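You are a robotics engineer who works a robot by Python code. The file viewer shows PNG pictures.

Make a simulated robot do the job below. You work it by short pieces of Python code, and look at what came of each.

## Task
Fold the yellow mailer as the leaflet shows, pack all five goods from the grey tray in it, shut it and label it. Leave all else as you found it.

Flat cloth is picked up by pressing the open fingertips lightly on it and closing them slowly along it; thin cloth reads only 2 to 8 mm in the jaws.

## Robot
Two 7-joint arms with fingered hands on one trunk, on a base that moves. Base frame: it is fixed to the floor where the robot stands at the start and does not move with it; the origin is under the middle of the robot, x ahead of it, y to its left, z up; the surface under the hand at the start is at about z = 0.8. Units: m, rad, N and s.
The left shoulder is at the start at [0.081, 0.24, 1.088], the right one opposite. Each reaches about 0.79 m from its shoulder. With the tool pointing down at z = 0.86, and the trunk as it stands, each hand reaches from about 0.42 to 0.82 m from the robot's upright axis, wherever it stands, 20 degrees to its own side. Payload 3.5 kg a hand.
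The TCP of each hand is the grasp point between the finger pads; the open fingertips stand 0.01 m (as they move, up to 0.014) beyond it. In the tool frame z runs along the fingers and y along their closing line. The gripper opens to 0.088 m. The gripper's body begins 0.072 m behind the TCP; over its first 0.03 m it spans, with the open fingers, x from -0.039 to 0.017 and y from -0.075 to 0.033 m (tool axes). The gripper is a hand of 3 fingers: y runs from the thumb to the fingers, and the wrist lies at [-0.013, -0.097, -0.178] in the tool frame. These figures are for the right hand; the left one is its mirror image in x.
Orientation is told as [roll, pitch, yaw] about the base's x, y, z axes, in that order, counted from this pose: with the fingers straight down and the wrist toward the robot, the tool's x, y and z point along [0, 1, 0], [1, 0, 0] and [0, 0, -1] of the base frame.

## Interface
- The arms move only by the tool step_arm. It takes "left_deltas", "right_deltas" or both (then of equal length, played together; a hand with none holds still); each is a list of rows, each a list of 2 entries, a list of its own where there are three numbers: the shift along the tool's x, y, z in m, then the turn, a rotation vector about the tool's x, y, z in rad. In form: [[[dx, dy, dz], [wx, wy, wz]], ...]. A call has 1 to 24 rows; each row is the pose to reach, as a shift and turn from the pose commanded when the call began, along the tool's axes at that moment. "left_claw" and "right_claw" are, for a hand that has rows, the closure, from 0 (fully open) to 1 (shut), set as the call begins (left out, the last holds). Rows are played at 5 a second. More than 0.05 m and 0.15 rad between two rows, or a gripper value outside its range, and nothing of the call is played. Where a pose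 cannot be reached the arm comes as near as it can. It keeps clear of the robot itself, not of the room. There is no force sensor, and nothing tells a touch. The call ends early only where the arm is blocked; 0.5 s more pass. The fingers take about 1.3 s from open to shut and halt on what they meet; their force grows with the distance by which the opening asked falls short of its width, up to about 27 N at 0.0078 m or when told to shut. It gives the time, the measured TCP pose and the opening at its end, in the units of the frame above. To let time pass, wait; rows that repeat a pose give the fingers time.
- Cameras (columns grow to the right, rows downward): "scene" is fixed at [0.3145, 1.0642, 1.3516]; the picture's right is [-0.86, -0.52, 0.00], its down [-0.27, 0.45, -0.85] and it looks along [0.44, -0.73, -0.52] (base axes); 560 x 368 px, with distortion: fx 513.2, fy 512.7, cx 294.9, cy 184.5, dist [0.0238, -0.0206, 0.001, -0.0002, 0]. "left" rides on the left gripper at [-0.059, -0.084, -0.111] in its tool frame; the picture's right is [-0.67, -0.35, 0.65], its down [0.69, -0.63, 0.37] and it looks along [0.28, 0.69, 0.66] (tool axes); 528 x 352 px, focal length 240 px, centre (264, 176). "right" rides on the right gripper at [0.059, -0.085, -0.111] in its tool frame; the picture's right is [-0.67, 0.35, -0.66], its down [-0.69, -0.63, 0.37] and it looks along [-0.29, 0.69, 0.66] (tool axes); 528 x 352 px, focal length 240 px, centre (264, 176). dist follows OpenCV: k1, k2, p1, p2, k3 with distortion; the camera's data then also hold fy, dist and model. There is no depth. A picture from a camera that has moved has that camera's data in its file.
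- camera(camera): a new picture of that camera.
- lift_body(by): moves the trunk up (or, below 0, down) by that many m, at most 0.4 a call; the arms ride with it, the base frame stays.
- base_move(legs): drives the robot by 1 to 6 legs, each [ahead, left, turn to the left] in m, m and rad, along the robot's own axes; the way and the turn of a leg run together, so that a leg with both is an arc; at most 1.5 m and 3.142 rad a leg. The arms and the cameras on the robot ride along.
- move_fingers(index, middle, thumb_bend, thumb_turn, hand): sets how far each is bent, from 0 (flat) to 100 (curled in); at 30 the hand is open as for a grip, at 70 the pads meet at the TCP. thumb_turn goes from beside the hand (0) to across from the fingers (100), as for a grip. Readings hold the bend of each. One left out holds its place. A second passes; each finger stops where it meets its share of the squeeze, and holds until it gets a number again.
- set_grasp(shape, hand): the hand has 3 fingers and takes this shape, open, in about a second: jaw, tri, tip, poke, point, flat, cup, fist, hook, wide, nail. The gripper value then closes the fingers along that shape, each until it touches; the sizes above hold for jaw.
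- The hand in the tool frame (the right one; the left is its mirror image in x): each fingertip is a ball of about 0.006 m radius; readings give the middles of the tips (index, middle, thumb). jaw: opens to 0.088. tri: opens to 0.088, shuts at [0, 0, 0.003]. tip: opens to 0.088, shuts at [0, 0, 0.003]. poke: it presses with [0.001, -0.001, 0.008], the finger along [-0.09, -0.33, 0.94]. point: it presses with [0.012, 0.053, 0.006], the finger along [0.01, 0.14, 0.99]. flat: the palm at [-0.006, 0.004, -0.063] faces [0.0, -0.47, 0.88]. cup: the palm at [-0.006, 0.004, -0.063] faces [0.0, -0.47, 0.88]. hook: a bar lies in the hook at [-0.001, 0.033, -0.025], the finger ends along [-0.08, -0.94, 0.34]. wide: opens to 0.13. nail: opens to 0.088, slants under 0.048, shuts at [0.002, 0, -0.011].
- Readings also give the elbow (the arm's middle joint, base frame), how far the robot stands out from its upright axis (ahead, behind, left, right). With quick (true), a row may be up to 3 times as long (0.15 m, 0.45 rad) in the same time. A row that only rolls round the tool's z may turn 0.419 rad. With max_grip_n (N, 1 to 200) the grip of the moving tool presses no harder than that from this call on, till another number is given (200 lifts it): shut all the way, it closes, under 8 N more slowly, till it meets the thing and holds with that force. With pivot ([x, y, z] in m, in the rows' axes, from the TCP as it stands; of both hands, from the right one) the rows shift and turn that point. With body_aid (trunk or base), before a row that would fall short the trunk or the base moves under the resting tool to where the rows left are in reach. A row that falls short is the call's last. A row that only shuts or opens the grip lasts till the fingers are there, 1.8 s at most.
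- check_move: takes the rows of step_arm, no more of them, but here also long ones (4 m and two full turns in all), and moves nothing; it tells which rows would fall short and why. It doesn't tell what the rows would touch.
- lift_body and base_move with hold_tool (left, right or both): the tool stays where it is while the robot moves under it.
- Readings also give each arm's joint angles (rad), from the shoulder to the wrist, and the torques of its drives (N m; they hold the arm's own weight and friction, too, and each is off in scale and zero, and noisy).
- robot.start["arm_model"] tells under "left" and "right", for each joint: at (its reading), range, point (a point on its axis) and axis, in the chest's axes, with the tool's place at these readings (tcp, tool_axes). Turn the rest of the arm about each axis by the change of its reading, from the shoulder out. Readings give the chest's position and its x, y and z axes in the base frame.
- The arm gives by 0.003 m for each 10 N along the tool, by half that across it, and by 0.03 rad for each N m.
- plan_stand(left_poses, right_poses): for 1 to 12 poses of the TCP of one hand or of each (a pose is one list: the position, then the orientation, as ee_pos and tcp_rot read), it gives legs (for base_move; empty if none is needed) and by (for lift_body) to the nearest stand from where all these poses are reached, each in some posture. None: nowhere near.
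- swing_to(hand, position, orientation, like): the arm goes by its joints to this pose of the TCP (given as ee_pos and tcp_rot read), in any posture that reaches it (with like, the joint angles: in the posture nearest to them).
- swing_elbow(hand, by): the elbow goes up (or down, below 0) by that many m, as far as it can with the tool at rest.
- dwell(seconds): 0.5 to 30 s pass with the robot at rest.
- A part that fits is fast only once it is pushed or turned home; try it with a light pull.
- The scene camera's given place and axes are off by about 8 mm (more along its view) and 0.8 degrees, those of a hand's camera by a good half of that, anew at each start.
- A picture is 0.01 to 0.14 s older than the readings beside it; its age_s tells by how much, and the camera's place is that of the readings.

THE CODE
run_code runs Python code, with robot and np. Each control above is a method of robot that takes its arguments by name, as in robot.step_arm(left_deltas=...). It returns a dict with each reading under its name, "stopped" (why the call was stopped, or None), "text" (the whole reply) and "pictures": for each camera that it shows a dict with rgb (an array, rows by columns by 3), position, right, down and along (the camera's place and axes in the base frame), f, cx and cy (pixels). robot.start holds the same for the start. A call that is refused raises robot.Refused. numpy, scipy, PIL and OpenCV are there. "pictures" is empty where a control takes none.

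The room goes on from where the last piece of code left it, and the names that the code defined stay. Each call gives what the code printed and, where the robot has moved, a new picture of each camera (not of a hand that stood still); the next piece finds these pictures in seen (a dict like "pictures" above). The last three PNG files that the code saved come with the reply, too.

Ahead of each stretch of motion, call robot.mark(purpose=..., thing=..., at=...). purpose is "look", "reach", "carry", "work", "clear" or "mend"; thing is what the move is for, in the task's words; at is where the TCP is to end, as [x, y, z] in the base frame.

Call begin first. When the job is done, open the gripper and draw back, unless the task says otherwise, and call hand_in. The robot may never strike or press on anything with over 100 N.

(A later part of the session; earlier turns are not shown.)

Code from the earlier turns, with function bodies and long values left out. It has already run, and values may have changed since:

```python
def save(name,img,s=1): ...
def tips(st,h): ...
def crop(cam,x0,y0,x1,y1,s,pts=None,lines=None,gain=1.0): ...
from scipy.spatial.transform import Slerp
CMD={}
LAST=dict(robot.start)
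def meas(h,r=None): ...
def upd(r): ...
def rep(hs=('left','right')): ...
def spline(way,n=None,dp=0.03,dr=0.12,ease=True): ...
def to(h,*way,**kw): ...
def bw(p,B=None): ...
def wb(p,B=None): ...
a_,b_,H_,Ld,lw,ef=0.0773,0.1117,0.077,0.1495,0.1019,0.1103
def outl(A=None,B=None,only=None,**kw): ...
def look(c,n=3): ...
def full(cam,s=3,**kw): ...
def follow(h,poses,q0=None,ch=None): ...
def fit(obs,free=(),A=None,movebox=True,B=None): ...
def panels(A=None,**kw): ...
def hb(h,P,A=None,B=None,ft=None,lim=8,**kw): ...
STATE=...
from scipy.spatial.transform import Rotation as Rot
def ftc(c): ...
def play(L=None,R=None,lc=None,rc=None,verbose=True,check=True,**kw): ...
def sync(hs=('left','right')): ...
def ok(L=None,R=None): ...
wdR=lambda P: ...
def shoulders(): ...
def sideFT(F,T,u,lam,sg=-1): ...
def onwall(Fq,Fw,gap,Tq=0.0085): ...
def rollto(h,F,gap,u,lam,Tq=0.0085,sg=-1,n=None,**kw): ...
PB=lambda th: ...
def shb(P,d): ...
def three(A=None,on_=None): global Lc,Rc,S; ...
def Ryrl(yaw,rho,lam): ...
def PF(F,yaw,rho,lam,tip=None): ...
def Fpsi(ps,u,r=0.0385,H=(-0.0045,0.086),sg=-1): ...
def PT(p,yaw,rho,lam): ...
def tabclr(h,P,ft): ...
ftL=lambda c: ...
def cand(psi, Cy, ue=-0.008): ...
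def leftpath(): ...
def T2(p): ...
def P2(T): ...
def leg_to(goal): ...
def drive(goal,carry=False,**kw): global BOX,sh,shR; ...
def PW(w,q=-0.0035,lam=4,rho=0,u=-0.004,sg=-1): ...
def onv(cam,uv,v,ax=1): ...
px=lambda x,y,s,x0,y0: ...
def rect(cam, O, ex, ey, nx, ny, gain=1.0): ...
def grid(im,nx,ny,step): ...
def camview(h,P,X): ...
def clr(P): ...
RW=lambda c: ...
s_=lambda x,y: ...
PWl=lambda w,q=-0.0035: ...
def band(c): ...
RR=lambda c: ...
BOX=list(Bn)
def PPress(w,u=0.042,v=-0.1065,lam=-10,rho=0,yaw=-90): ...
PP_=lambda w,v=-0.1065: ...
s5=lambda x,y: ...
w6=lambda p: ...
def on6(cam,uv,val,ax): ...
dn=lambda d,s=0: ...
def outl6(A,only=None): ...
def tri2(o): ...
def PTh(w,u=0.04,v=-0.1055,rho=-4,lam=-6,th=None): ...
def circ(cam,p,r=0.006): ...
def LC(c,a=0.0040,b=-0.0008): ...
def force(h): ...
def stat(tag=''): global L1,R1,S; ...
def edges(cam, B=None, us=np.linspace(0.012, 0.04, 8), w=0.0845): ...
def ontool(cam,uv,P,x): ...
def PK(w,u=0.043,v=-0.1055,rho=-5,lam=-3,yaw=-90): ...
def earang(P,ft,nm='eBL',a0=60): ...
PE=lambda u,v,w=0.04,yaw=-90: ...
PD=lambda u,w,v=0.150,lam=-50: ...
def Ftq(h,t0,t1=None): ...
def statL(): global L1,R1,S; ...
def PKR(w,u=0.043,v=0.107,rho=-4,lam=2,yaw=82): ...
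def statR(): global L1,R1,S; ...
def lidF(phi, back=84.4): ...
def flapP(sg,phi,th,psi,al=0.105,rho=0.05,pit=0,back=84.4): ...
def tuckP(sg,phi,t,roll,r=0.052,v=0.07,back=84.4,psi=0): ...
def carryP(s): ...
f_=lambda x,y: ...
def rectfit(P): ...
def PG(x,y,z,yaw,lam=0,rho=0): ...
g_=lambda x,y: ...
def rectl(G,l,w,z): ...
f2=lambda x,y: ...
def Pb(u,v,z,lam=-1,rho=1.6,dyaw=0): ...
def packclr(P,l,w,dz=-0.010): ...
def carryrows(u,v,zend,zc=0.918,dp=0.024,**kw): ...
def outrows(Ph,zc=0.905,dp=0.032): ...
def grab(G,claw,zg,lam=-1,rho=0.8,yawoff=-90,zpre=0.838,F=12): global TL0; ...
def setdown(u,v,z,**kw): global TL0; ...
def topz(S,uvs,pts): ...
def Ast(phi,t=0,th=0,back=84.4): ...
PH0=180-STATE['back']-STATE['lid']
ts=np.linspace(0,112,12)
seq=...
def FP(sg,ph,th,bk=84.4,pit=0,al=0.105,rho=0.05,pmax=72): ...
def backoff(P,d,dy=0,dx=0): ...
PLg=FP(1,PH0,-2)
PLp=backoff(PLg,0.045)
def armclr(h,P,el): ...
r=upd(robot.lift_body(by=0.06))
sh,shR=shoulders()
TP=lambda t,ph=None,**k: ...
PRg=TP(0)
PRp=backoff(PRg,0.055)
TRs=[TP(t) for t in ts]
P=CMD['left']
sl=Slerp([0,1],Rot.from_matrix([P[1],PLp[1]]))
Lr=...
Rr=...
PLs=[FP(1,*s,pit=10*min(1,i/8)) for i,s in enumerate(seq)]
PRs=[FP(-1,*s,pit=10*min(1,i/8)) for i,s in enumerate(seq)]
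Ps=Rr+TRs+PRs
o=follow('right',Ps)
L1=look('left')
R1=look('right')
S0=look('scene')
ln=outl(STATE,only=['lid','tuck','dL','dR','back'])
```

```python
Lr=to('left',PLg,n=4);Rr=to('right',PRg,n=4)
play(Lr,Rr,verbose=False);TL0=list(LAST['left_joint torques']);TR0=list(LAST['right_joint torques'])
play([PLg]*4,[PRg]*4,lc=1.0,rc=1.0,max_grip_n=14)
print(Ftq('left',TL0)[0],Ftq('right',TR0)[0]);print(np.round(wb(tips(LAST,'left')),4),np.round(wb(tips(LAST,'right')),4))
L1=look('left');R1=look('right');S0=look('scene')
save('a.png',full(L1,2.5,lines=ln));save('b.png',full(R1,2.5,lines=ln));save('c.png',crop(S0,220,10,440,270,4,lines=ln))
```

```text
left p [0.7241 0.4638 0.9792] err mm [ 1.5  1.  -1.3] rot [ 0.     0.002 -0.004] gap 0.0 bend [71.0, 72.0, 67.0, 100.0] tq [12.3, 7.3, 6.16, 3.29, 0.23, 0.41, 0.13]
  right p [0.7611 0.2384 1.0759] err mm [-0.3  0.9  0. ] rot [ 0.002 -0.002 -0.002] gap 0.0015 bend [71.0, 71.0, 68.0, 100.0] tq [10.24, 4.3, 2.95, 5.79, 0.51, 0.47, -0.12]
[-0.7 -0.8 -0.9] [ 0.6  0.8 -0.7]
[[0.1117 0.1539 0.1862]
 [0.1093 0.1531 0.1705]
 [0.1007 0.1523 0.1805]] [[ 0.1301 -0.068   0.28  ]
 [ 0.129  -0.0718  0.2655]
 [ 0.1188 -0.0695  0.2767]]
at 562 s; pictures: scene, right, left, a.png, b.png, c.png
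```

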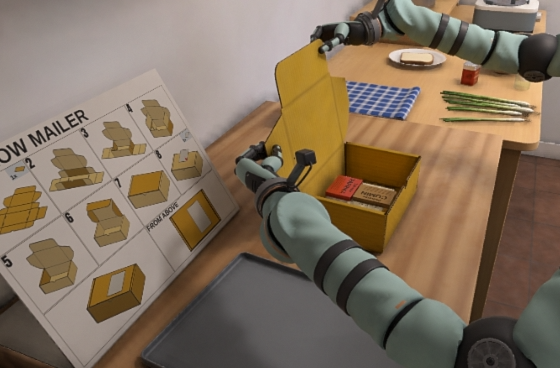

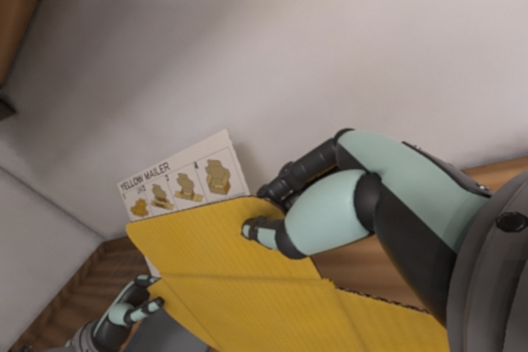

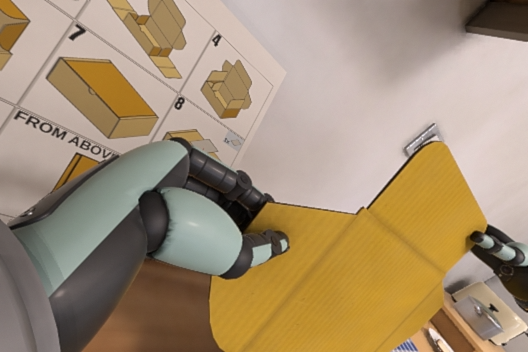

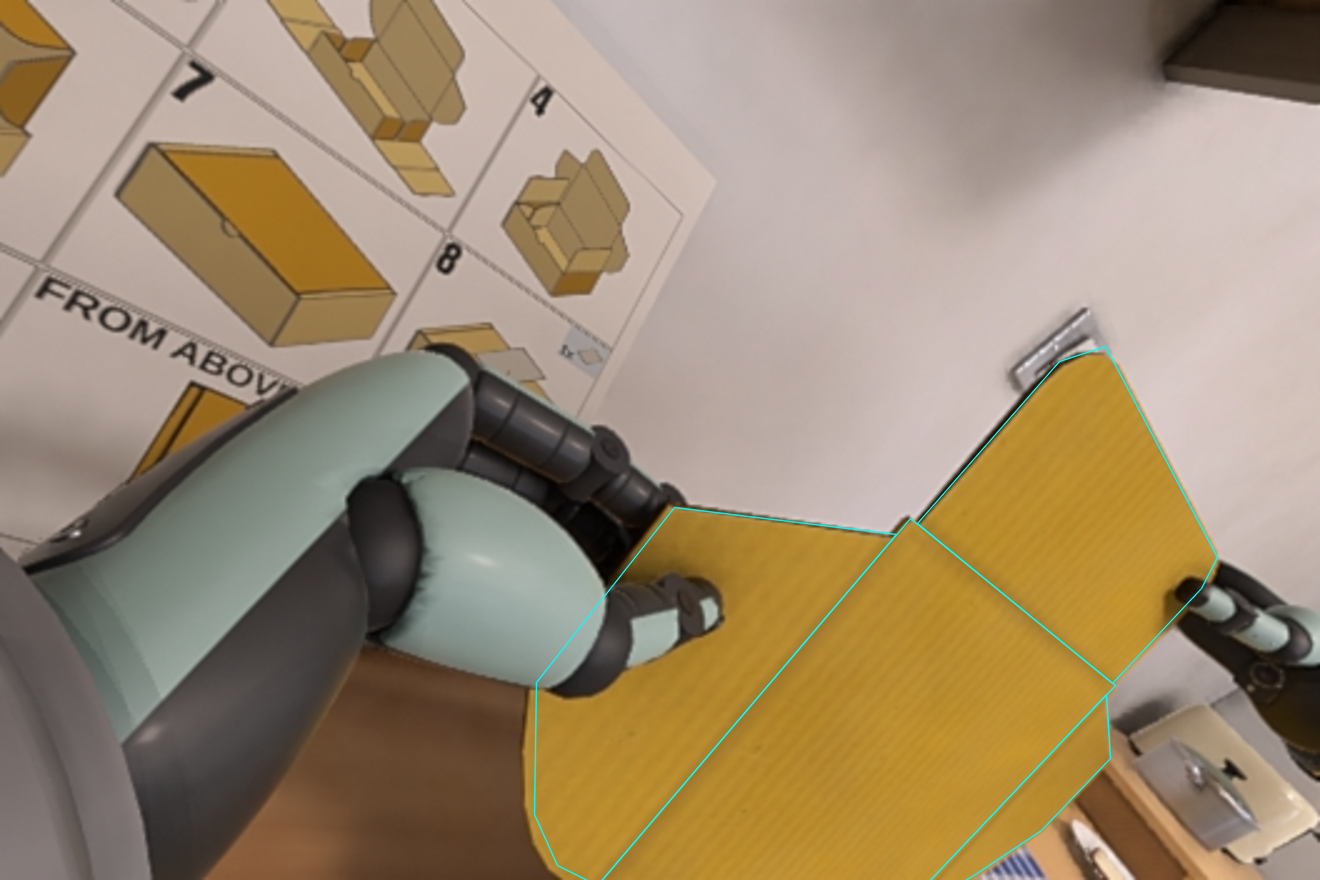

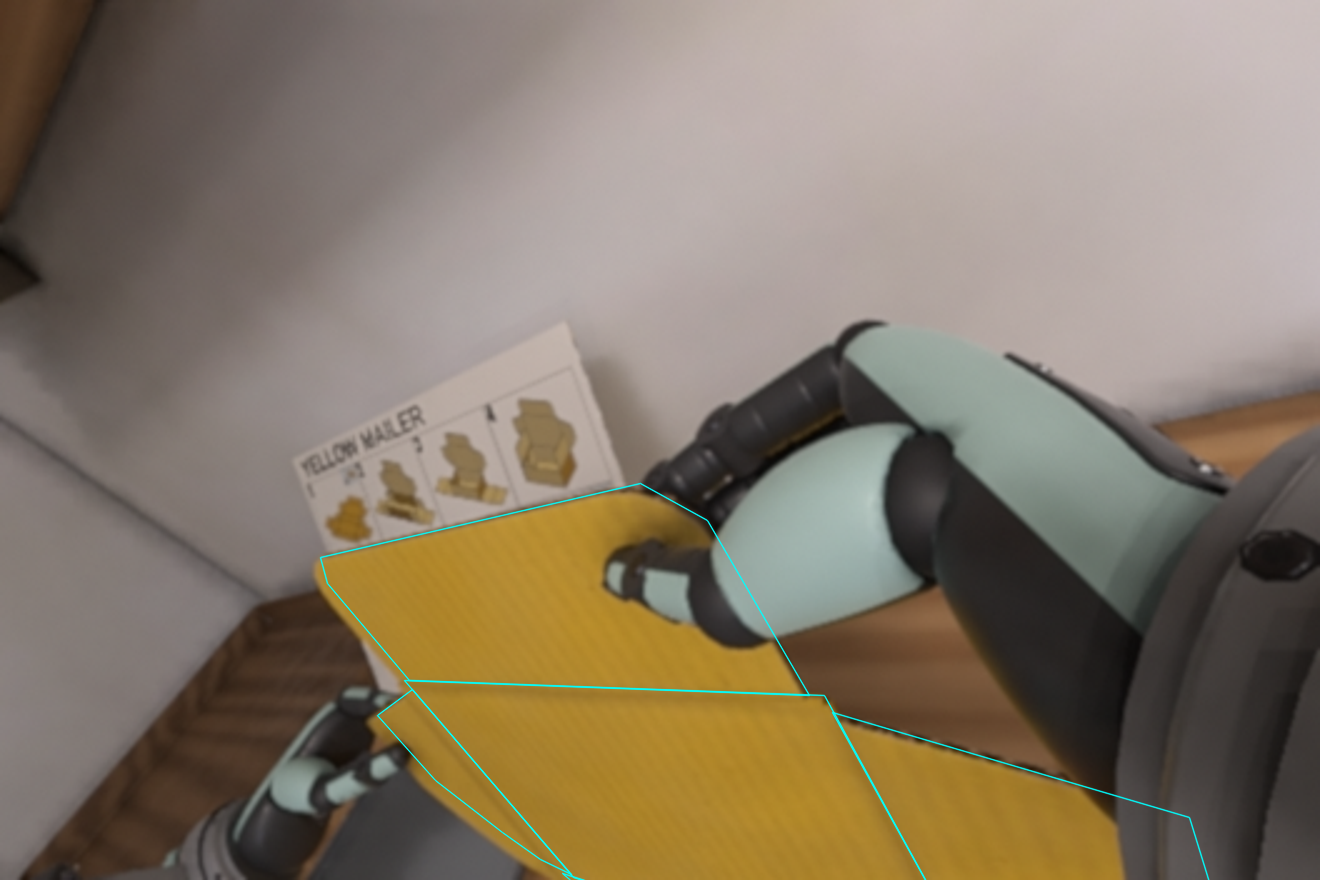

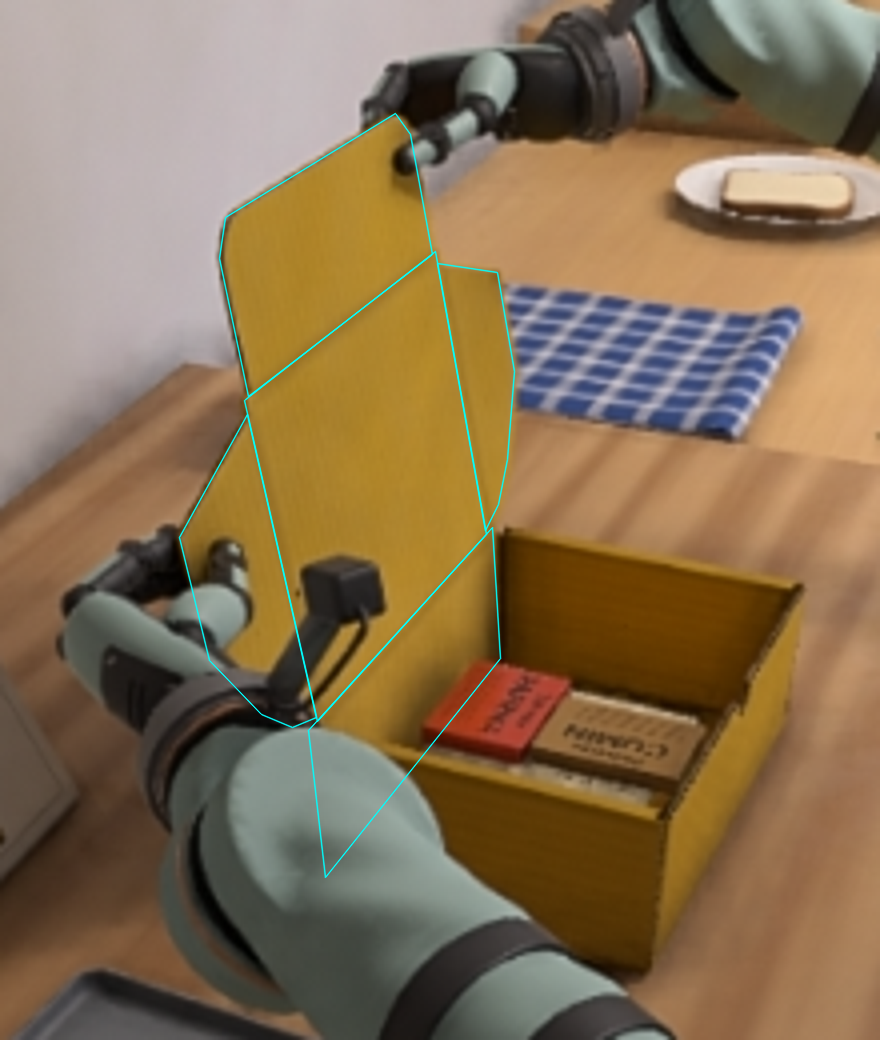

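```python
robot.mark(purpose='work',thing='mailer: fold the tuck',at=list(TP(112)[0]))
dn=lambda P,d:(P[0]-[0,0,d],P[1])
play([dn(PLg,0.001)],[dn(TP(t),0.001) for t in np.linspace(0,56,9)[1:]])
print(Ftq('left',TL0)[0],np.round(wb(tips(LAST,'right')),4))
L1=look('left');R1=look('right');S0=look('scene');ln=outl(Ast(PH0,56,-2),only=['lid','tuck','dL','dR','front'])
save('a.png',full(L1,2.5,lines=ln));save('b.png',full(R1,2.5,lines=ln));save('c.png',crop(S0,220,10,440,270,4,lines=ln))
```

```text
left p [0.7226 0.4636 0.9799] err mm [0.  0.8 0.4] rot [ 0.     0.002 -0.004] gap 0.0 bend [71.0, 72.0, 67.0, 100.0] tq [9.85, 7.03, 5.55, 2.29, -0.06, 0.34, 0.0]
  right p [0.7132 0.2313 1.066 ] err mm [-0.8 -2.2  4.4] rot [ 0.004 -0.003 -0.   ] gap 0.0005 bend [70.0, 71.0, 69.0, 100.0] tq [5.23, 2.68, -0.32, 3.59, -0.35, -0.46, -0.3]
[-0.1 -2.   2. ] [[ 0.0752 -0.0689  0.2754]
 [ 0.0865 -0.0744  0.2612]
 [ 0.0716 -0.0725  0.2634]]
at 564 s; pictures: scene, right, a.png, b.png, c.png
```

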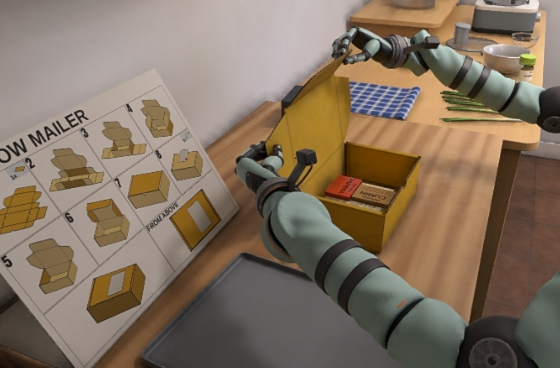

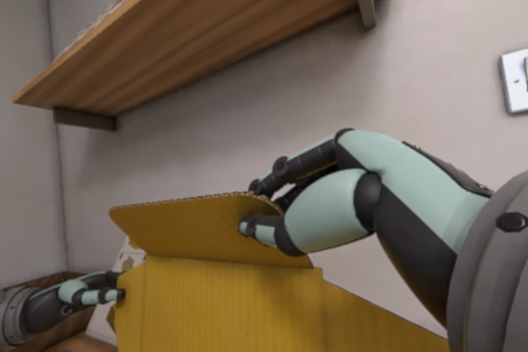

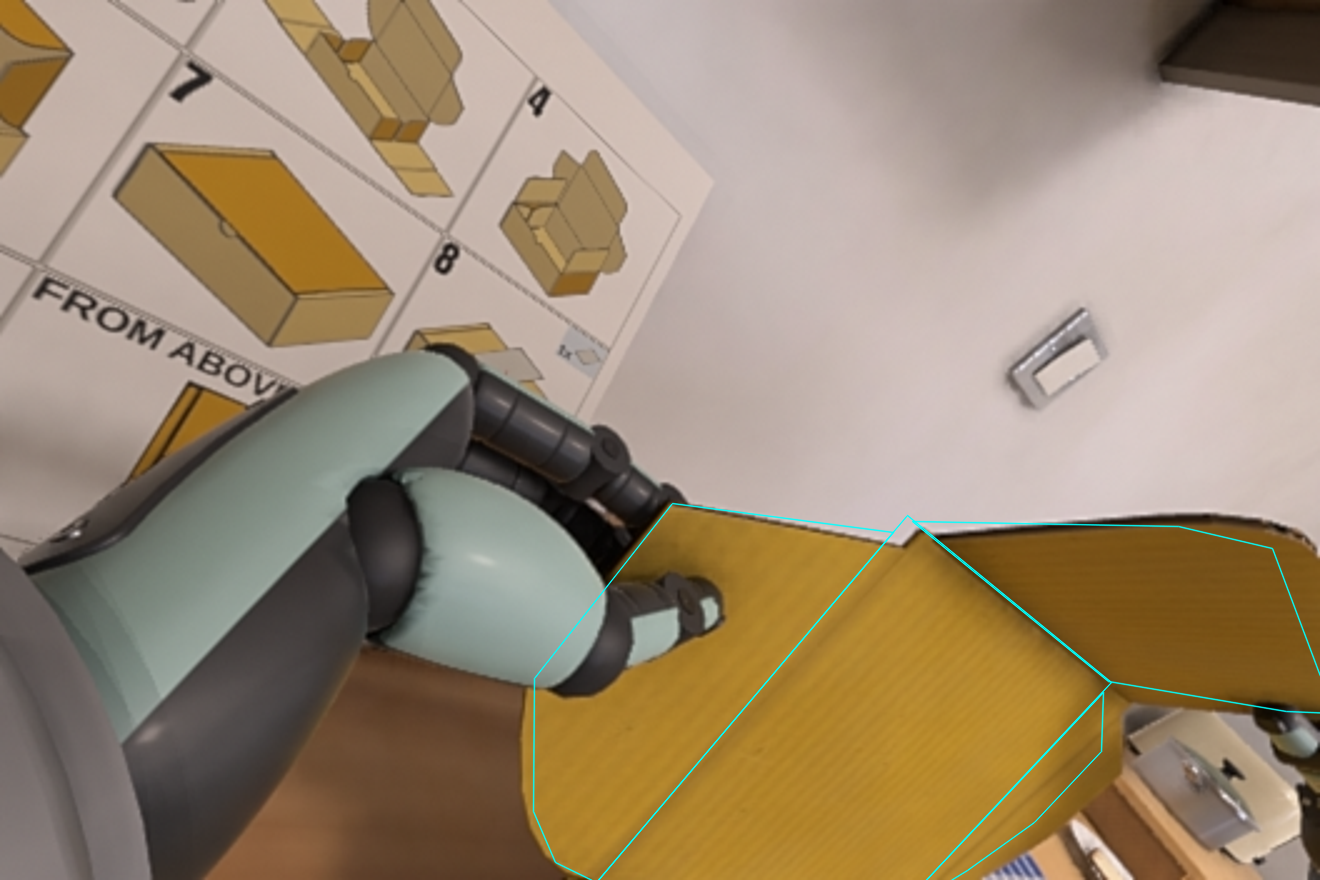

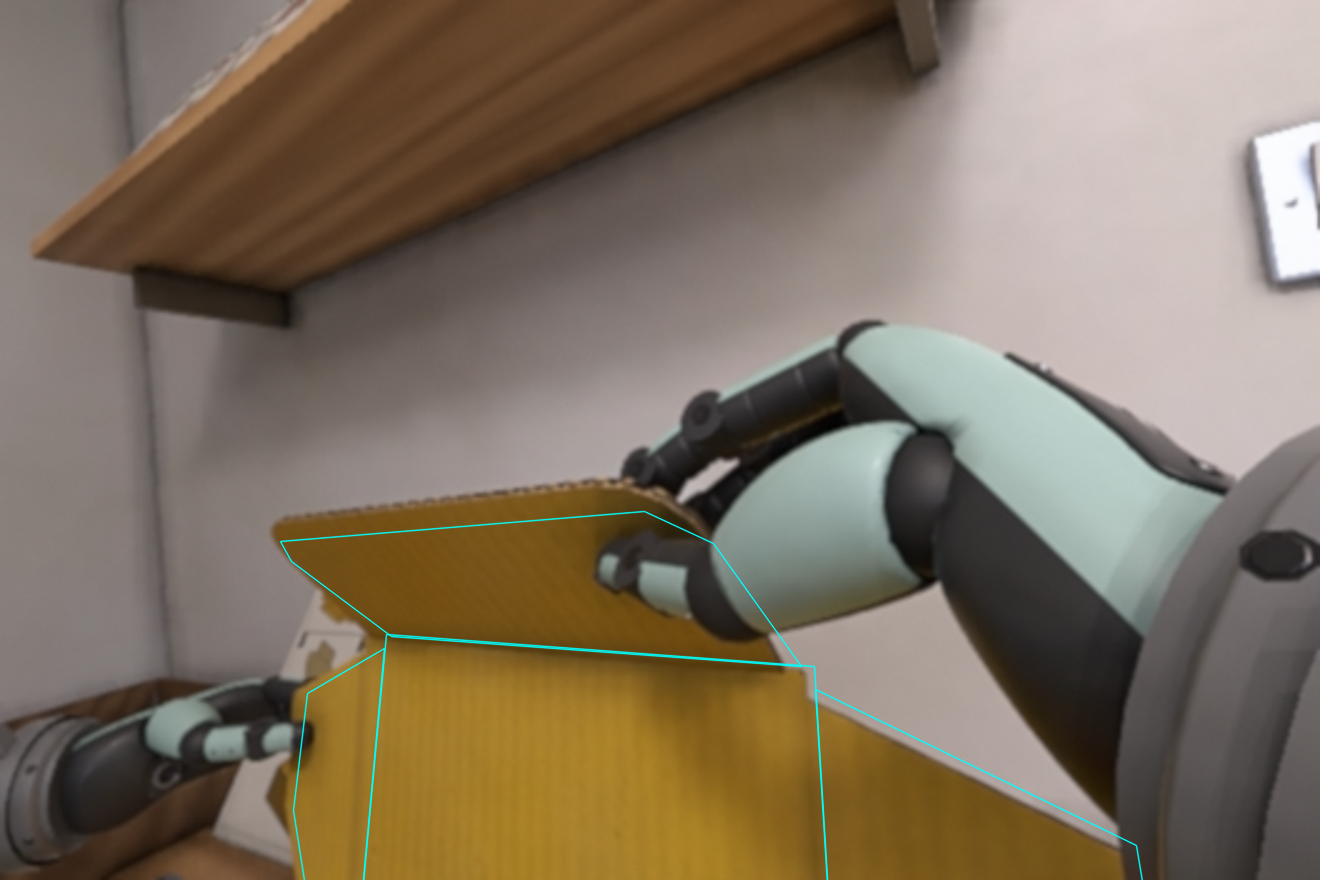

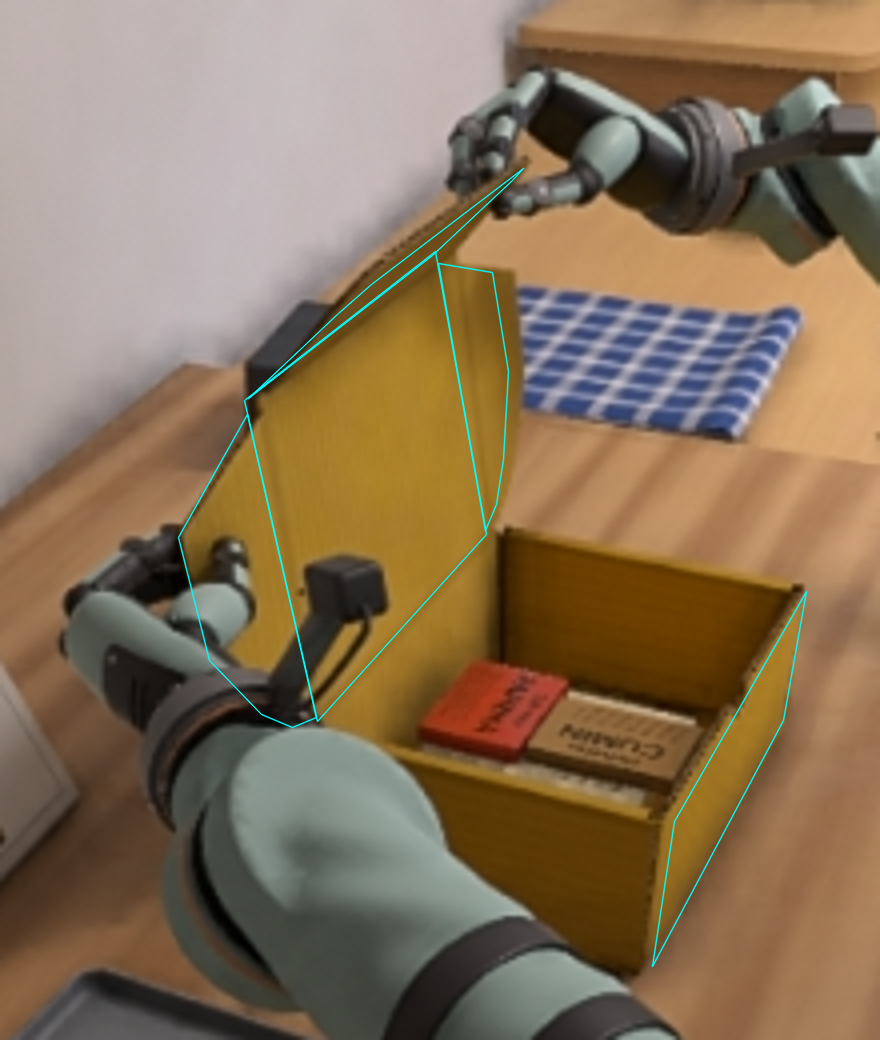

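```python
PP=panels(Ast(PH0,56,-2))
for k in ('front','lid','tuck','dL','dR','pL','pR'): print(k,np.round(PP[k],3).tolist())
save('c.png',crop(S0,280,120,440,270,7));save('a.png',crop(S0,250,20,380,130,8))
```

```text
front [[-0.077, 0.11, 0.002], [-0.077, -0.11, 0.002], [-0.08, -0.11, 0.077], [-0.08, 0.11, 0.077]]
lid [[0.084, 0.102, 0.078], [0.084, -0.102, 0.078], [0.116, -0.102, 0.225], [0.116, 0.102, 0.225]]
tuck [[0.116, 0.098, 0.224], [0.116, -0.098, 0.224], [0.075, -0.097, 0.266], [0.066, -0.085, 0.275], [0.066, 0.085, 0.275], [0.075, 0.097, 0.266]]
dL [[0.085, 0.102, 0.08], [0.087, 0.122, 0.086], [0.091, 0.142, 0.103], [0.1, 0.169, 0.14], [0.111, 0.169, 0.193], [0.114, 0.102, 0.219]]
dR [[0.085, -0.102, 0.08], [0.087, -0.122, 0.086], [0.091, -0.142, 0.103], [0.1, -0.169, 0.14], [0.111, -0.169, 0.193], [0.114, -0.102, 0.219]]
pL [[0.074, 0.112, 0.08], [0.074, 0.105, 0.08], [-0.074, 0.105, 0.08], [-0.074, 0.112, 0.08]]
pR [[0.074, -0.112, 0.08], [0.074, -0.105, 0.08], [-0.074, -0.105, 0.08], [-0.074, -0.112, 0.08]]
at 564 s; pictures: c.png, a.png
```

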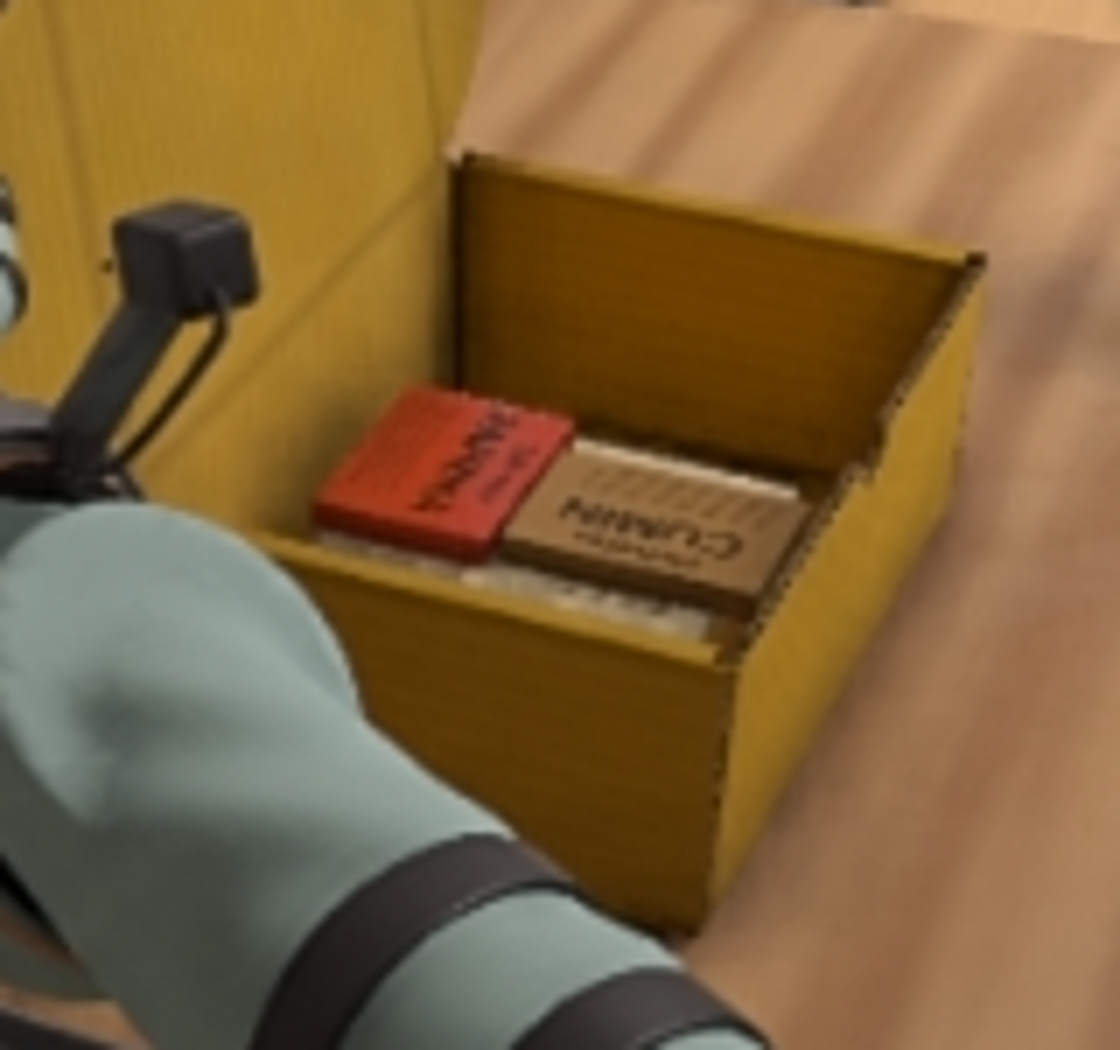

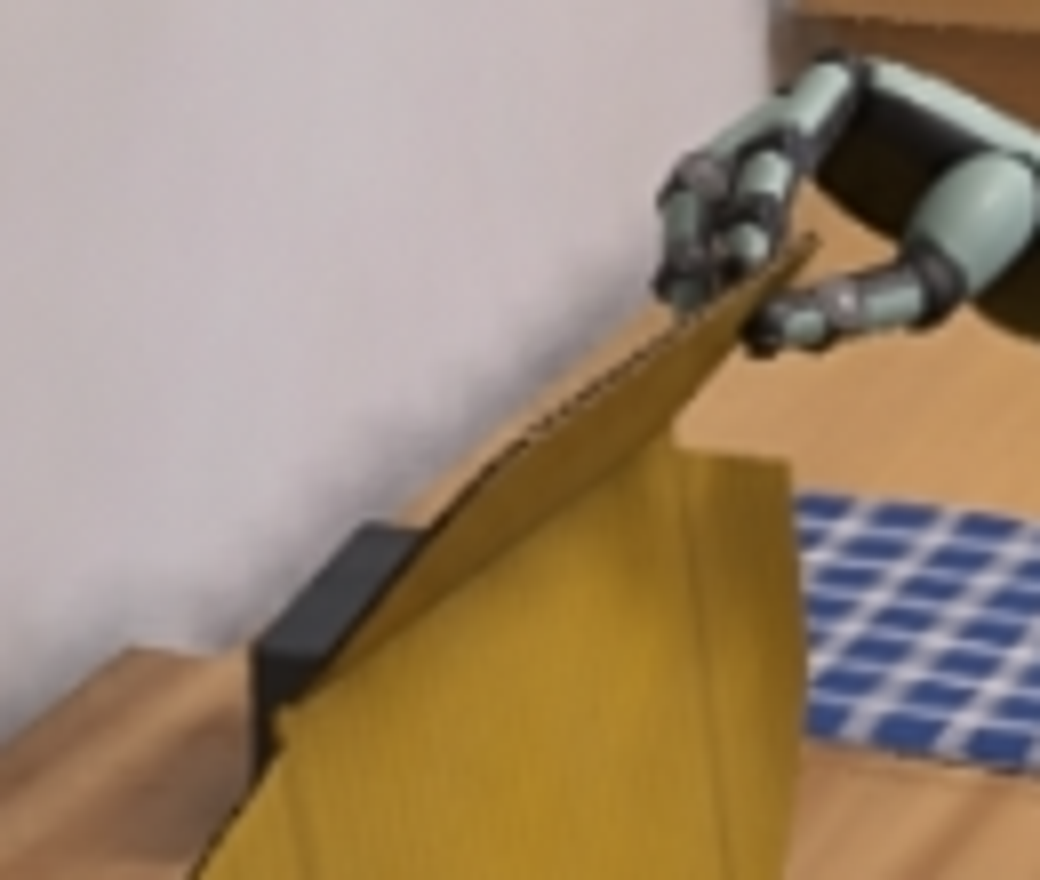

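```python
q7=lambda x,y:px(x,y,7,280,120);q8=lambda x,y:px(x,y,8,250,20)
obs=[(S0,('front',3),q7(735,660)),(S0,('front',2),q7(985,262)),(S0,('front',0),q7(700,930)),(S0,('pR',0),q7(468,153)),(S0,('lid',3),q8(278,712)),(S0,('lid',2),q8(672,432)),(S0,('dR',4),q8(790,462)),(S0,('tuck',3),q8(812,235)),(S0,('lid',1),q7(448,160)),(L1,('dL',4),g_(672,505)),(L1,('lid',3),g_(920,530)),(R1,('lid',2),g_(805,668))]
B1,A1=fit(obs,('lid','tuck','dR','dL','back','front'),Ast(PH0,56,-2))
print(180-A1['back']-A1['lid'])
print(Ftq('right',TR0))
```

```text
box [0.6323 0.3004] 4.5 {'lid': np.float64(-10.8), 'tuck': np.float64(48.6), 'dR': np.float64(2.3), 'dL': np.float64(-6.0), 'back': np.float64(89.8), 'front': np.float64(88.0)} res [ 0.2  1.  -0.7  0.4  0.4 -1.4  0.1 -0.2 -0.4  1.1 -1.3 -1.   0.   0.5  0.2 -0.2 -0.2  1.1  0.3 -0.2  1.  -0.9  0.   1.7]
101.02161285662481
(array([ 1.1, -2.1,  7.6]), array([-0.78,  0.04, -0.33,  0.24,  0.12,  0.42,  0.06]))
at 564 s; pictures: none, as the robot has not moved
```

```python
BOX[:]=B1;STATE.update(A1);PH1=101.0
def pinch(h):
    t=wb(tips(LAST,h));return (t[2]+(t[0]+t[1])/2)/2
O,e,n=lidF(PH1,90);d=pinch('right')-O-Ld*e;print('r',np.hypot(d@e,d@n),'t',np.degrees(np.arctan2(d@n,d@e)),d[1])
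d2=pinch('left')-O;print('left al',d2@e,'n',d2@n,'v',d2[1])
TP1=lambda t,r=0.0505:tuckP(-1,PH1,t,-4+0.75*t+2,r=r,v=0.072,back=90,psi=12+0.12*t)
print(np.round(TP1(52)[0]-CMD['right'][0],4),np.round(TP1(52)[0]-meas('right')[0],4))
Rr=[dn(TP1(t),0.002) for t in np.linspace(52,113,10)[1:]];print(ok(R=Rr),[round(wdR(P),3) for P in Rr])
print([hb('right',P,Ast(PH1,t,2,90),lim=12) for P,t in zip(Rr,np.linspace(52,113,10)[1:])][-3:])
```

```text
r 0.05137551523875219 t 48.97564871995623 -0.07235329371058466
left al 0.10361956622421133 n -0.002801826747550939 v 0.15262323543240144
[-0.0045 -0.0021  0.0026] [-0.0037  0.0001 -0.0018]
OK [0.498, 0.499, 0.501, 0.505, 0.51, 0.517, 0.525, 0.534, 0.545]
[{'tuck:ix2': 4, 'tuck:ix3': -2, 'tuck:mid2': 4, 'tuck:mid3': -7, 'tuck:th2': 9, 'tuck:th3': 0}, {'tuck:ix2': 4, 'tuck:ix3': -2, 'tuck:mid2': 4, 'tuck:mid3': -7, 'tuck:th2': 8, 'tuck:th3': -1}, {'tuck:ix2': 5, 'tuck:ix3': -2, 'tuck:mid2': 3, 'tuck:mid3': -7, 'tuck:th2': 7, 'tuck:th3': -1}]
at 564 s; pictures: scene
```

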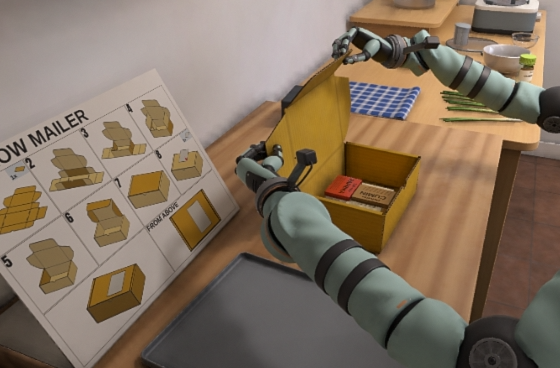

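```python
TP1=lambda t,r=0.051:tuckP(-1,PH1,t,-4+0.82*t,r=r,v=0.072,back=90,psi=12+0.14*t)
Rr=[dn(TP1(t),0.002) for t in np.linspace(52,113,10)[1:]]
play(R=Rr)
d=pinch('right')-O-Ld*e;print('r',np.hypot(d@e,d@n),'t',np.degrees(np.arctan2(d@n,d@e)),d[1],Ftq('left',TL0)[0])
L1=look('left');R1=look('right');S0=look('scene');ln=outl({**Ast(PH1,110,2,90),'dL':-5},only=['lid','tuck','dL','dR','front'])
save('a.png',full(L1,2.5,lines=ln));save('b.png',full(R1,2.5,lines=ln));save('c.png',crop(S0,220,10,440,270,4,lines=ln))
```

```text
right p [0.6928 0.2303 1.0162] err mm [0.9 0.1 3.4] rot [ 0.003 -0.002  0.002] gap 0.0015 bend [71.0, 69.0, 69.0, 100.0] tq [6.09, 2.85, -0.63, 4.9, -0.1, 0.15, -0.1]
r 0.04874913014386568 t 112.96427539949268 -0.0727116331801512 [ 0.4 -2.8  1.9]
at 566 s; pictures: scene, right, a.png, b.png, c.png
```

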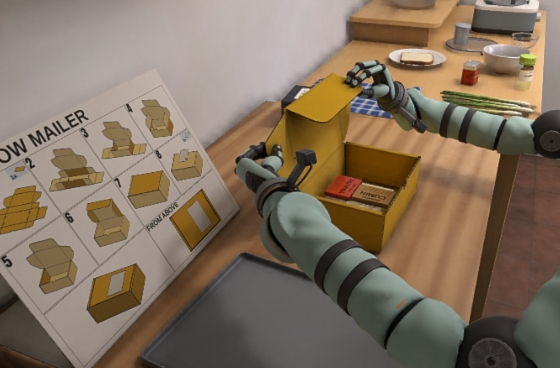

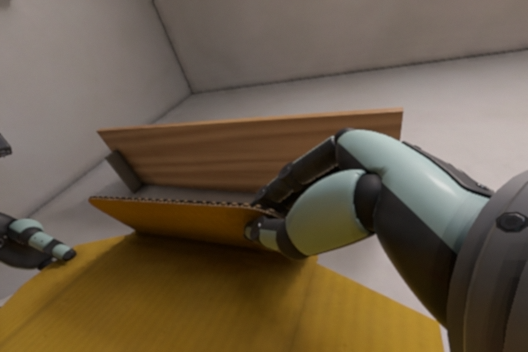

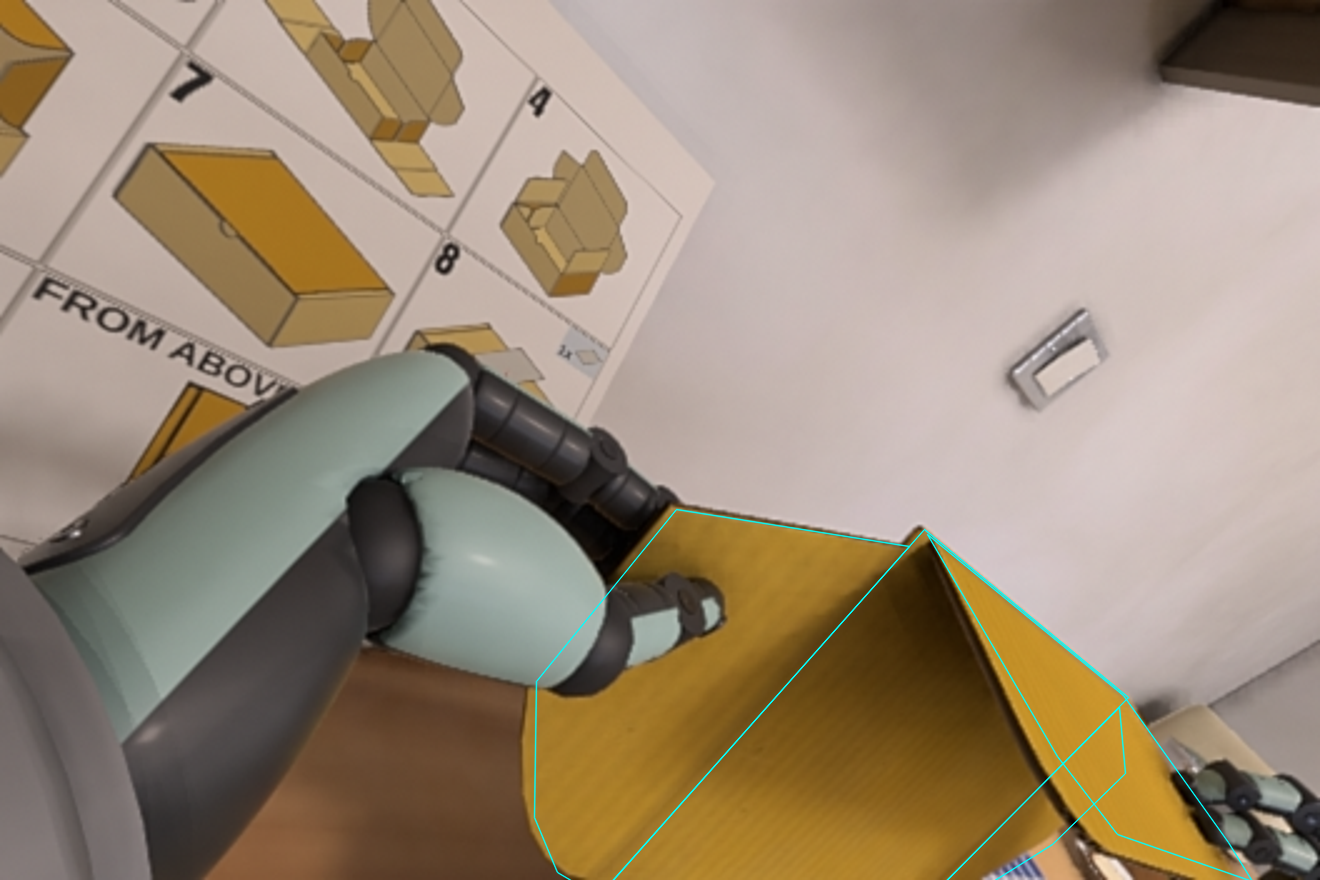

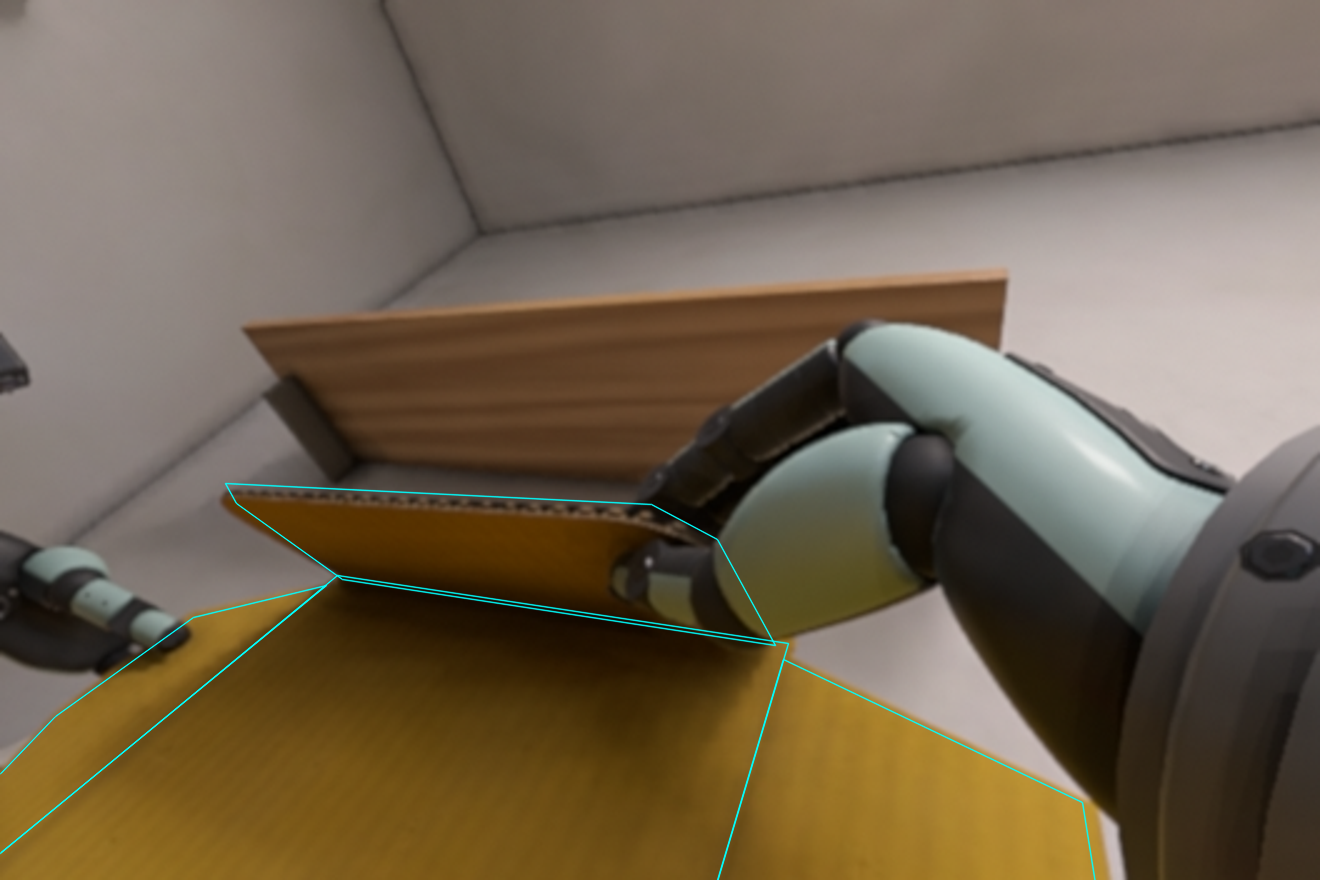

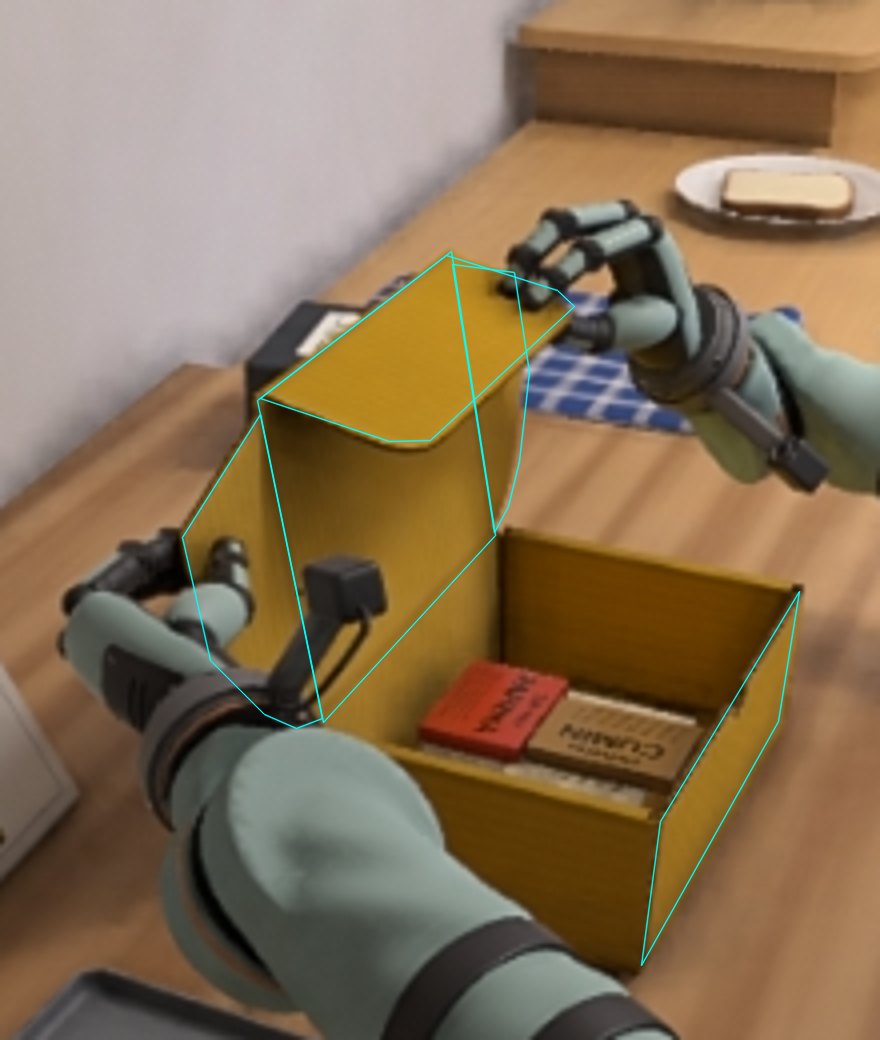

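```python
PRg=FP(-1,PH1,2,90);PRp=backoff(PRg,0.045)
Ra=[TP1(110),TP1(104),TP1(98)]
sl=Slerp([0,1],Rot.from_matrix([Ra[-1][1],PRp[1]]))
Pa=backoff(TP1(96),0.045)
Rb=spline([Ra[-1],Pa,(bw((0.045,-0.175,0.215)),sl(0.45).as_matrix()),(bw((0.07,-0.203,0.19)),sl(0.85).as_matrix()),PRp],dp=0.03,dr=0.135)
print(len(Rb),ok(R=Ra+Rb))
for P in Ra+Rb: print(np.round(wb(P[0]),3),hb('right',P,Ast(PH1,68,2,90),ft=ftc(0.35),lim=12))
```

```text
14 OK
[ 0.053 -0.075  0.217] {'tuck:ix1': 8, 'tuck:ix2': -2, 'tuck:ix3': -1, 'tuck:mid1': 5, 'tuck:mid2': -2, 'tuck:mid3': -6}
[ 0.053 -0.075  0.223] {'tuck:ix1': 4, 'tuck:ix2': -8, 'tuck:ix3': -7, 'tuck:mid1': 8, 'tuck:mid2': 4, 'tuck:mid3': -1}
[ 0.053 -0.075  0.228] {'tuck:ix1': 4, 'tuck:ix2': -4, 'tuck:ix3': -1, 'tuck:mid2': 9, 'tuck:mid3': 3}
[ 0.042 -0.095  0.233] {'tuck:ix2': 6, 'tuck:ix3': -3, 'tuck:mid2': 9, 'tuck:mid3': 1}
[ 0.035 -0.114  0.235] {'tuck:mid3': 10}
[ 0.034 -0.128  0.234] {}
[ 0.035 -0.142  0.231] {}
[ 0.038 -0.154  0.227] {}
[ 0.041 -0.165  0.221] {}
[ 0.044 -0.174  0.216] {}
[ 0.048 -0.182  0.211] {}
[ 0.053 -0.19   0.205] {}
[ 0.058 -0.197  0.2  ] {}
[ 0.064 -0.201  0.194] {}
[ 0.071 -0.203  0.19 ] {}
[ 0.078 -0.202  0.186] {}
[ 0.086 -0.199  0.182] {}
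at 566 s; pictures: scene
```

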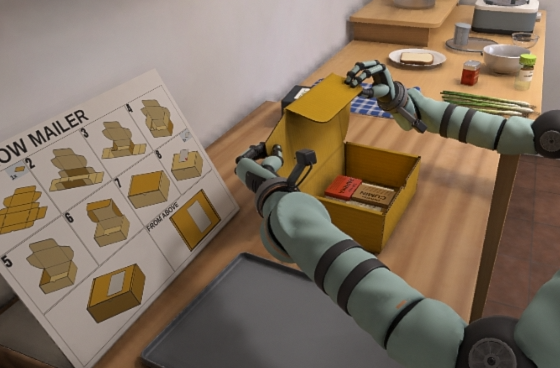

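```python
robot.mark(purpose='reach',thing='mailer: right dust flap',at=list(PRg[0]))
Ra=[TP1(110),TP1(105),TP1(99),TP1(93),TP1(88)]
sl=Slerp([0,1],Rot.from_matrix([Ra[-1][1],PRp[1]]))
Pa=backoff(TP1(86),0.045)
Rb=spline([Ra[-1],Pa,(bw((0.048,-0.175,0.22)),sl(0.45).as_matrix()),(bw((0.07,-0.203,0.19)),sl(0.85).as_matrix()),PRp],dp=0.03,dr=0.135)
play(R=Ra+Rb,rc=0.4)
print(Ftq('left',TL0)[0])
L1=look('left');R1=look('right');S0=look('scene');ln=outl({**Ast(PH1,66,2,90),'dL':-5},only=['lid','tuck','dL','dR','front'])
save('a.png',full(L1,2.5,lines=ln));save('b.png',full(R1,2.5,lines=ln));save('c.png',crop(S0,220,10,440,270,4,lines=ln))
```

```text
right p [0.7329 0.1083 0.9836] err mm [-0.3 -0.5  1.6] rot [-0.002  0.    -0.002] gap 0.0561 bend [45.0, 46.0, 44.0, 99.0] tq [8.08, 4.48, 2.34, 6.4, 0.42, 0.24, -0.13]
[0.3 0.7 4.1]
at 571 s; pictures: scene, right, a.png, b.png, c.png
```

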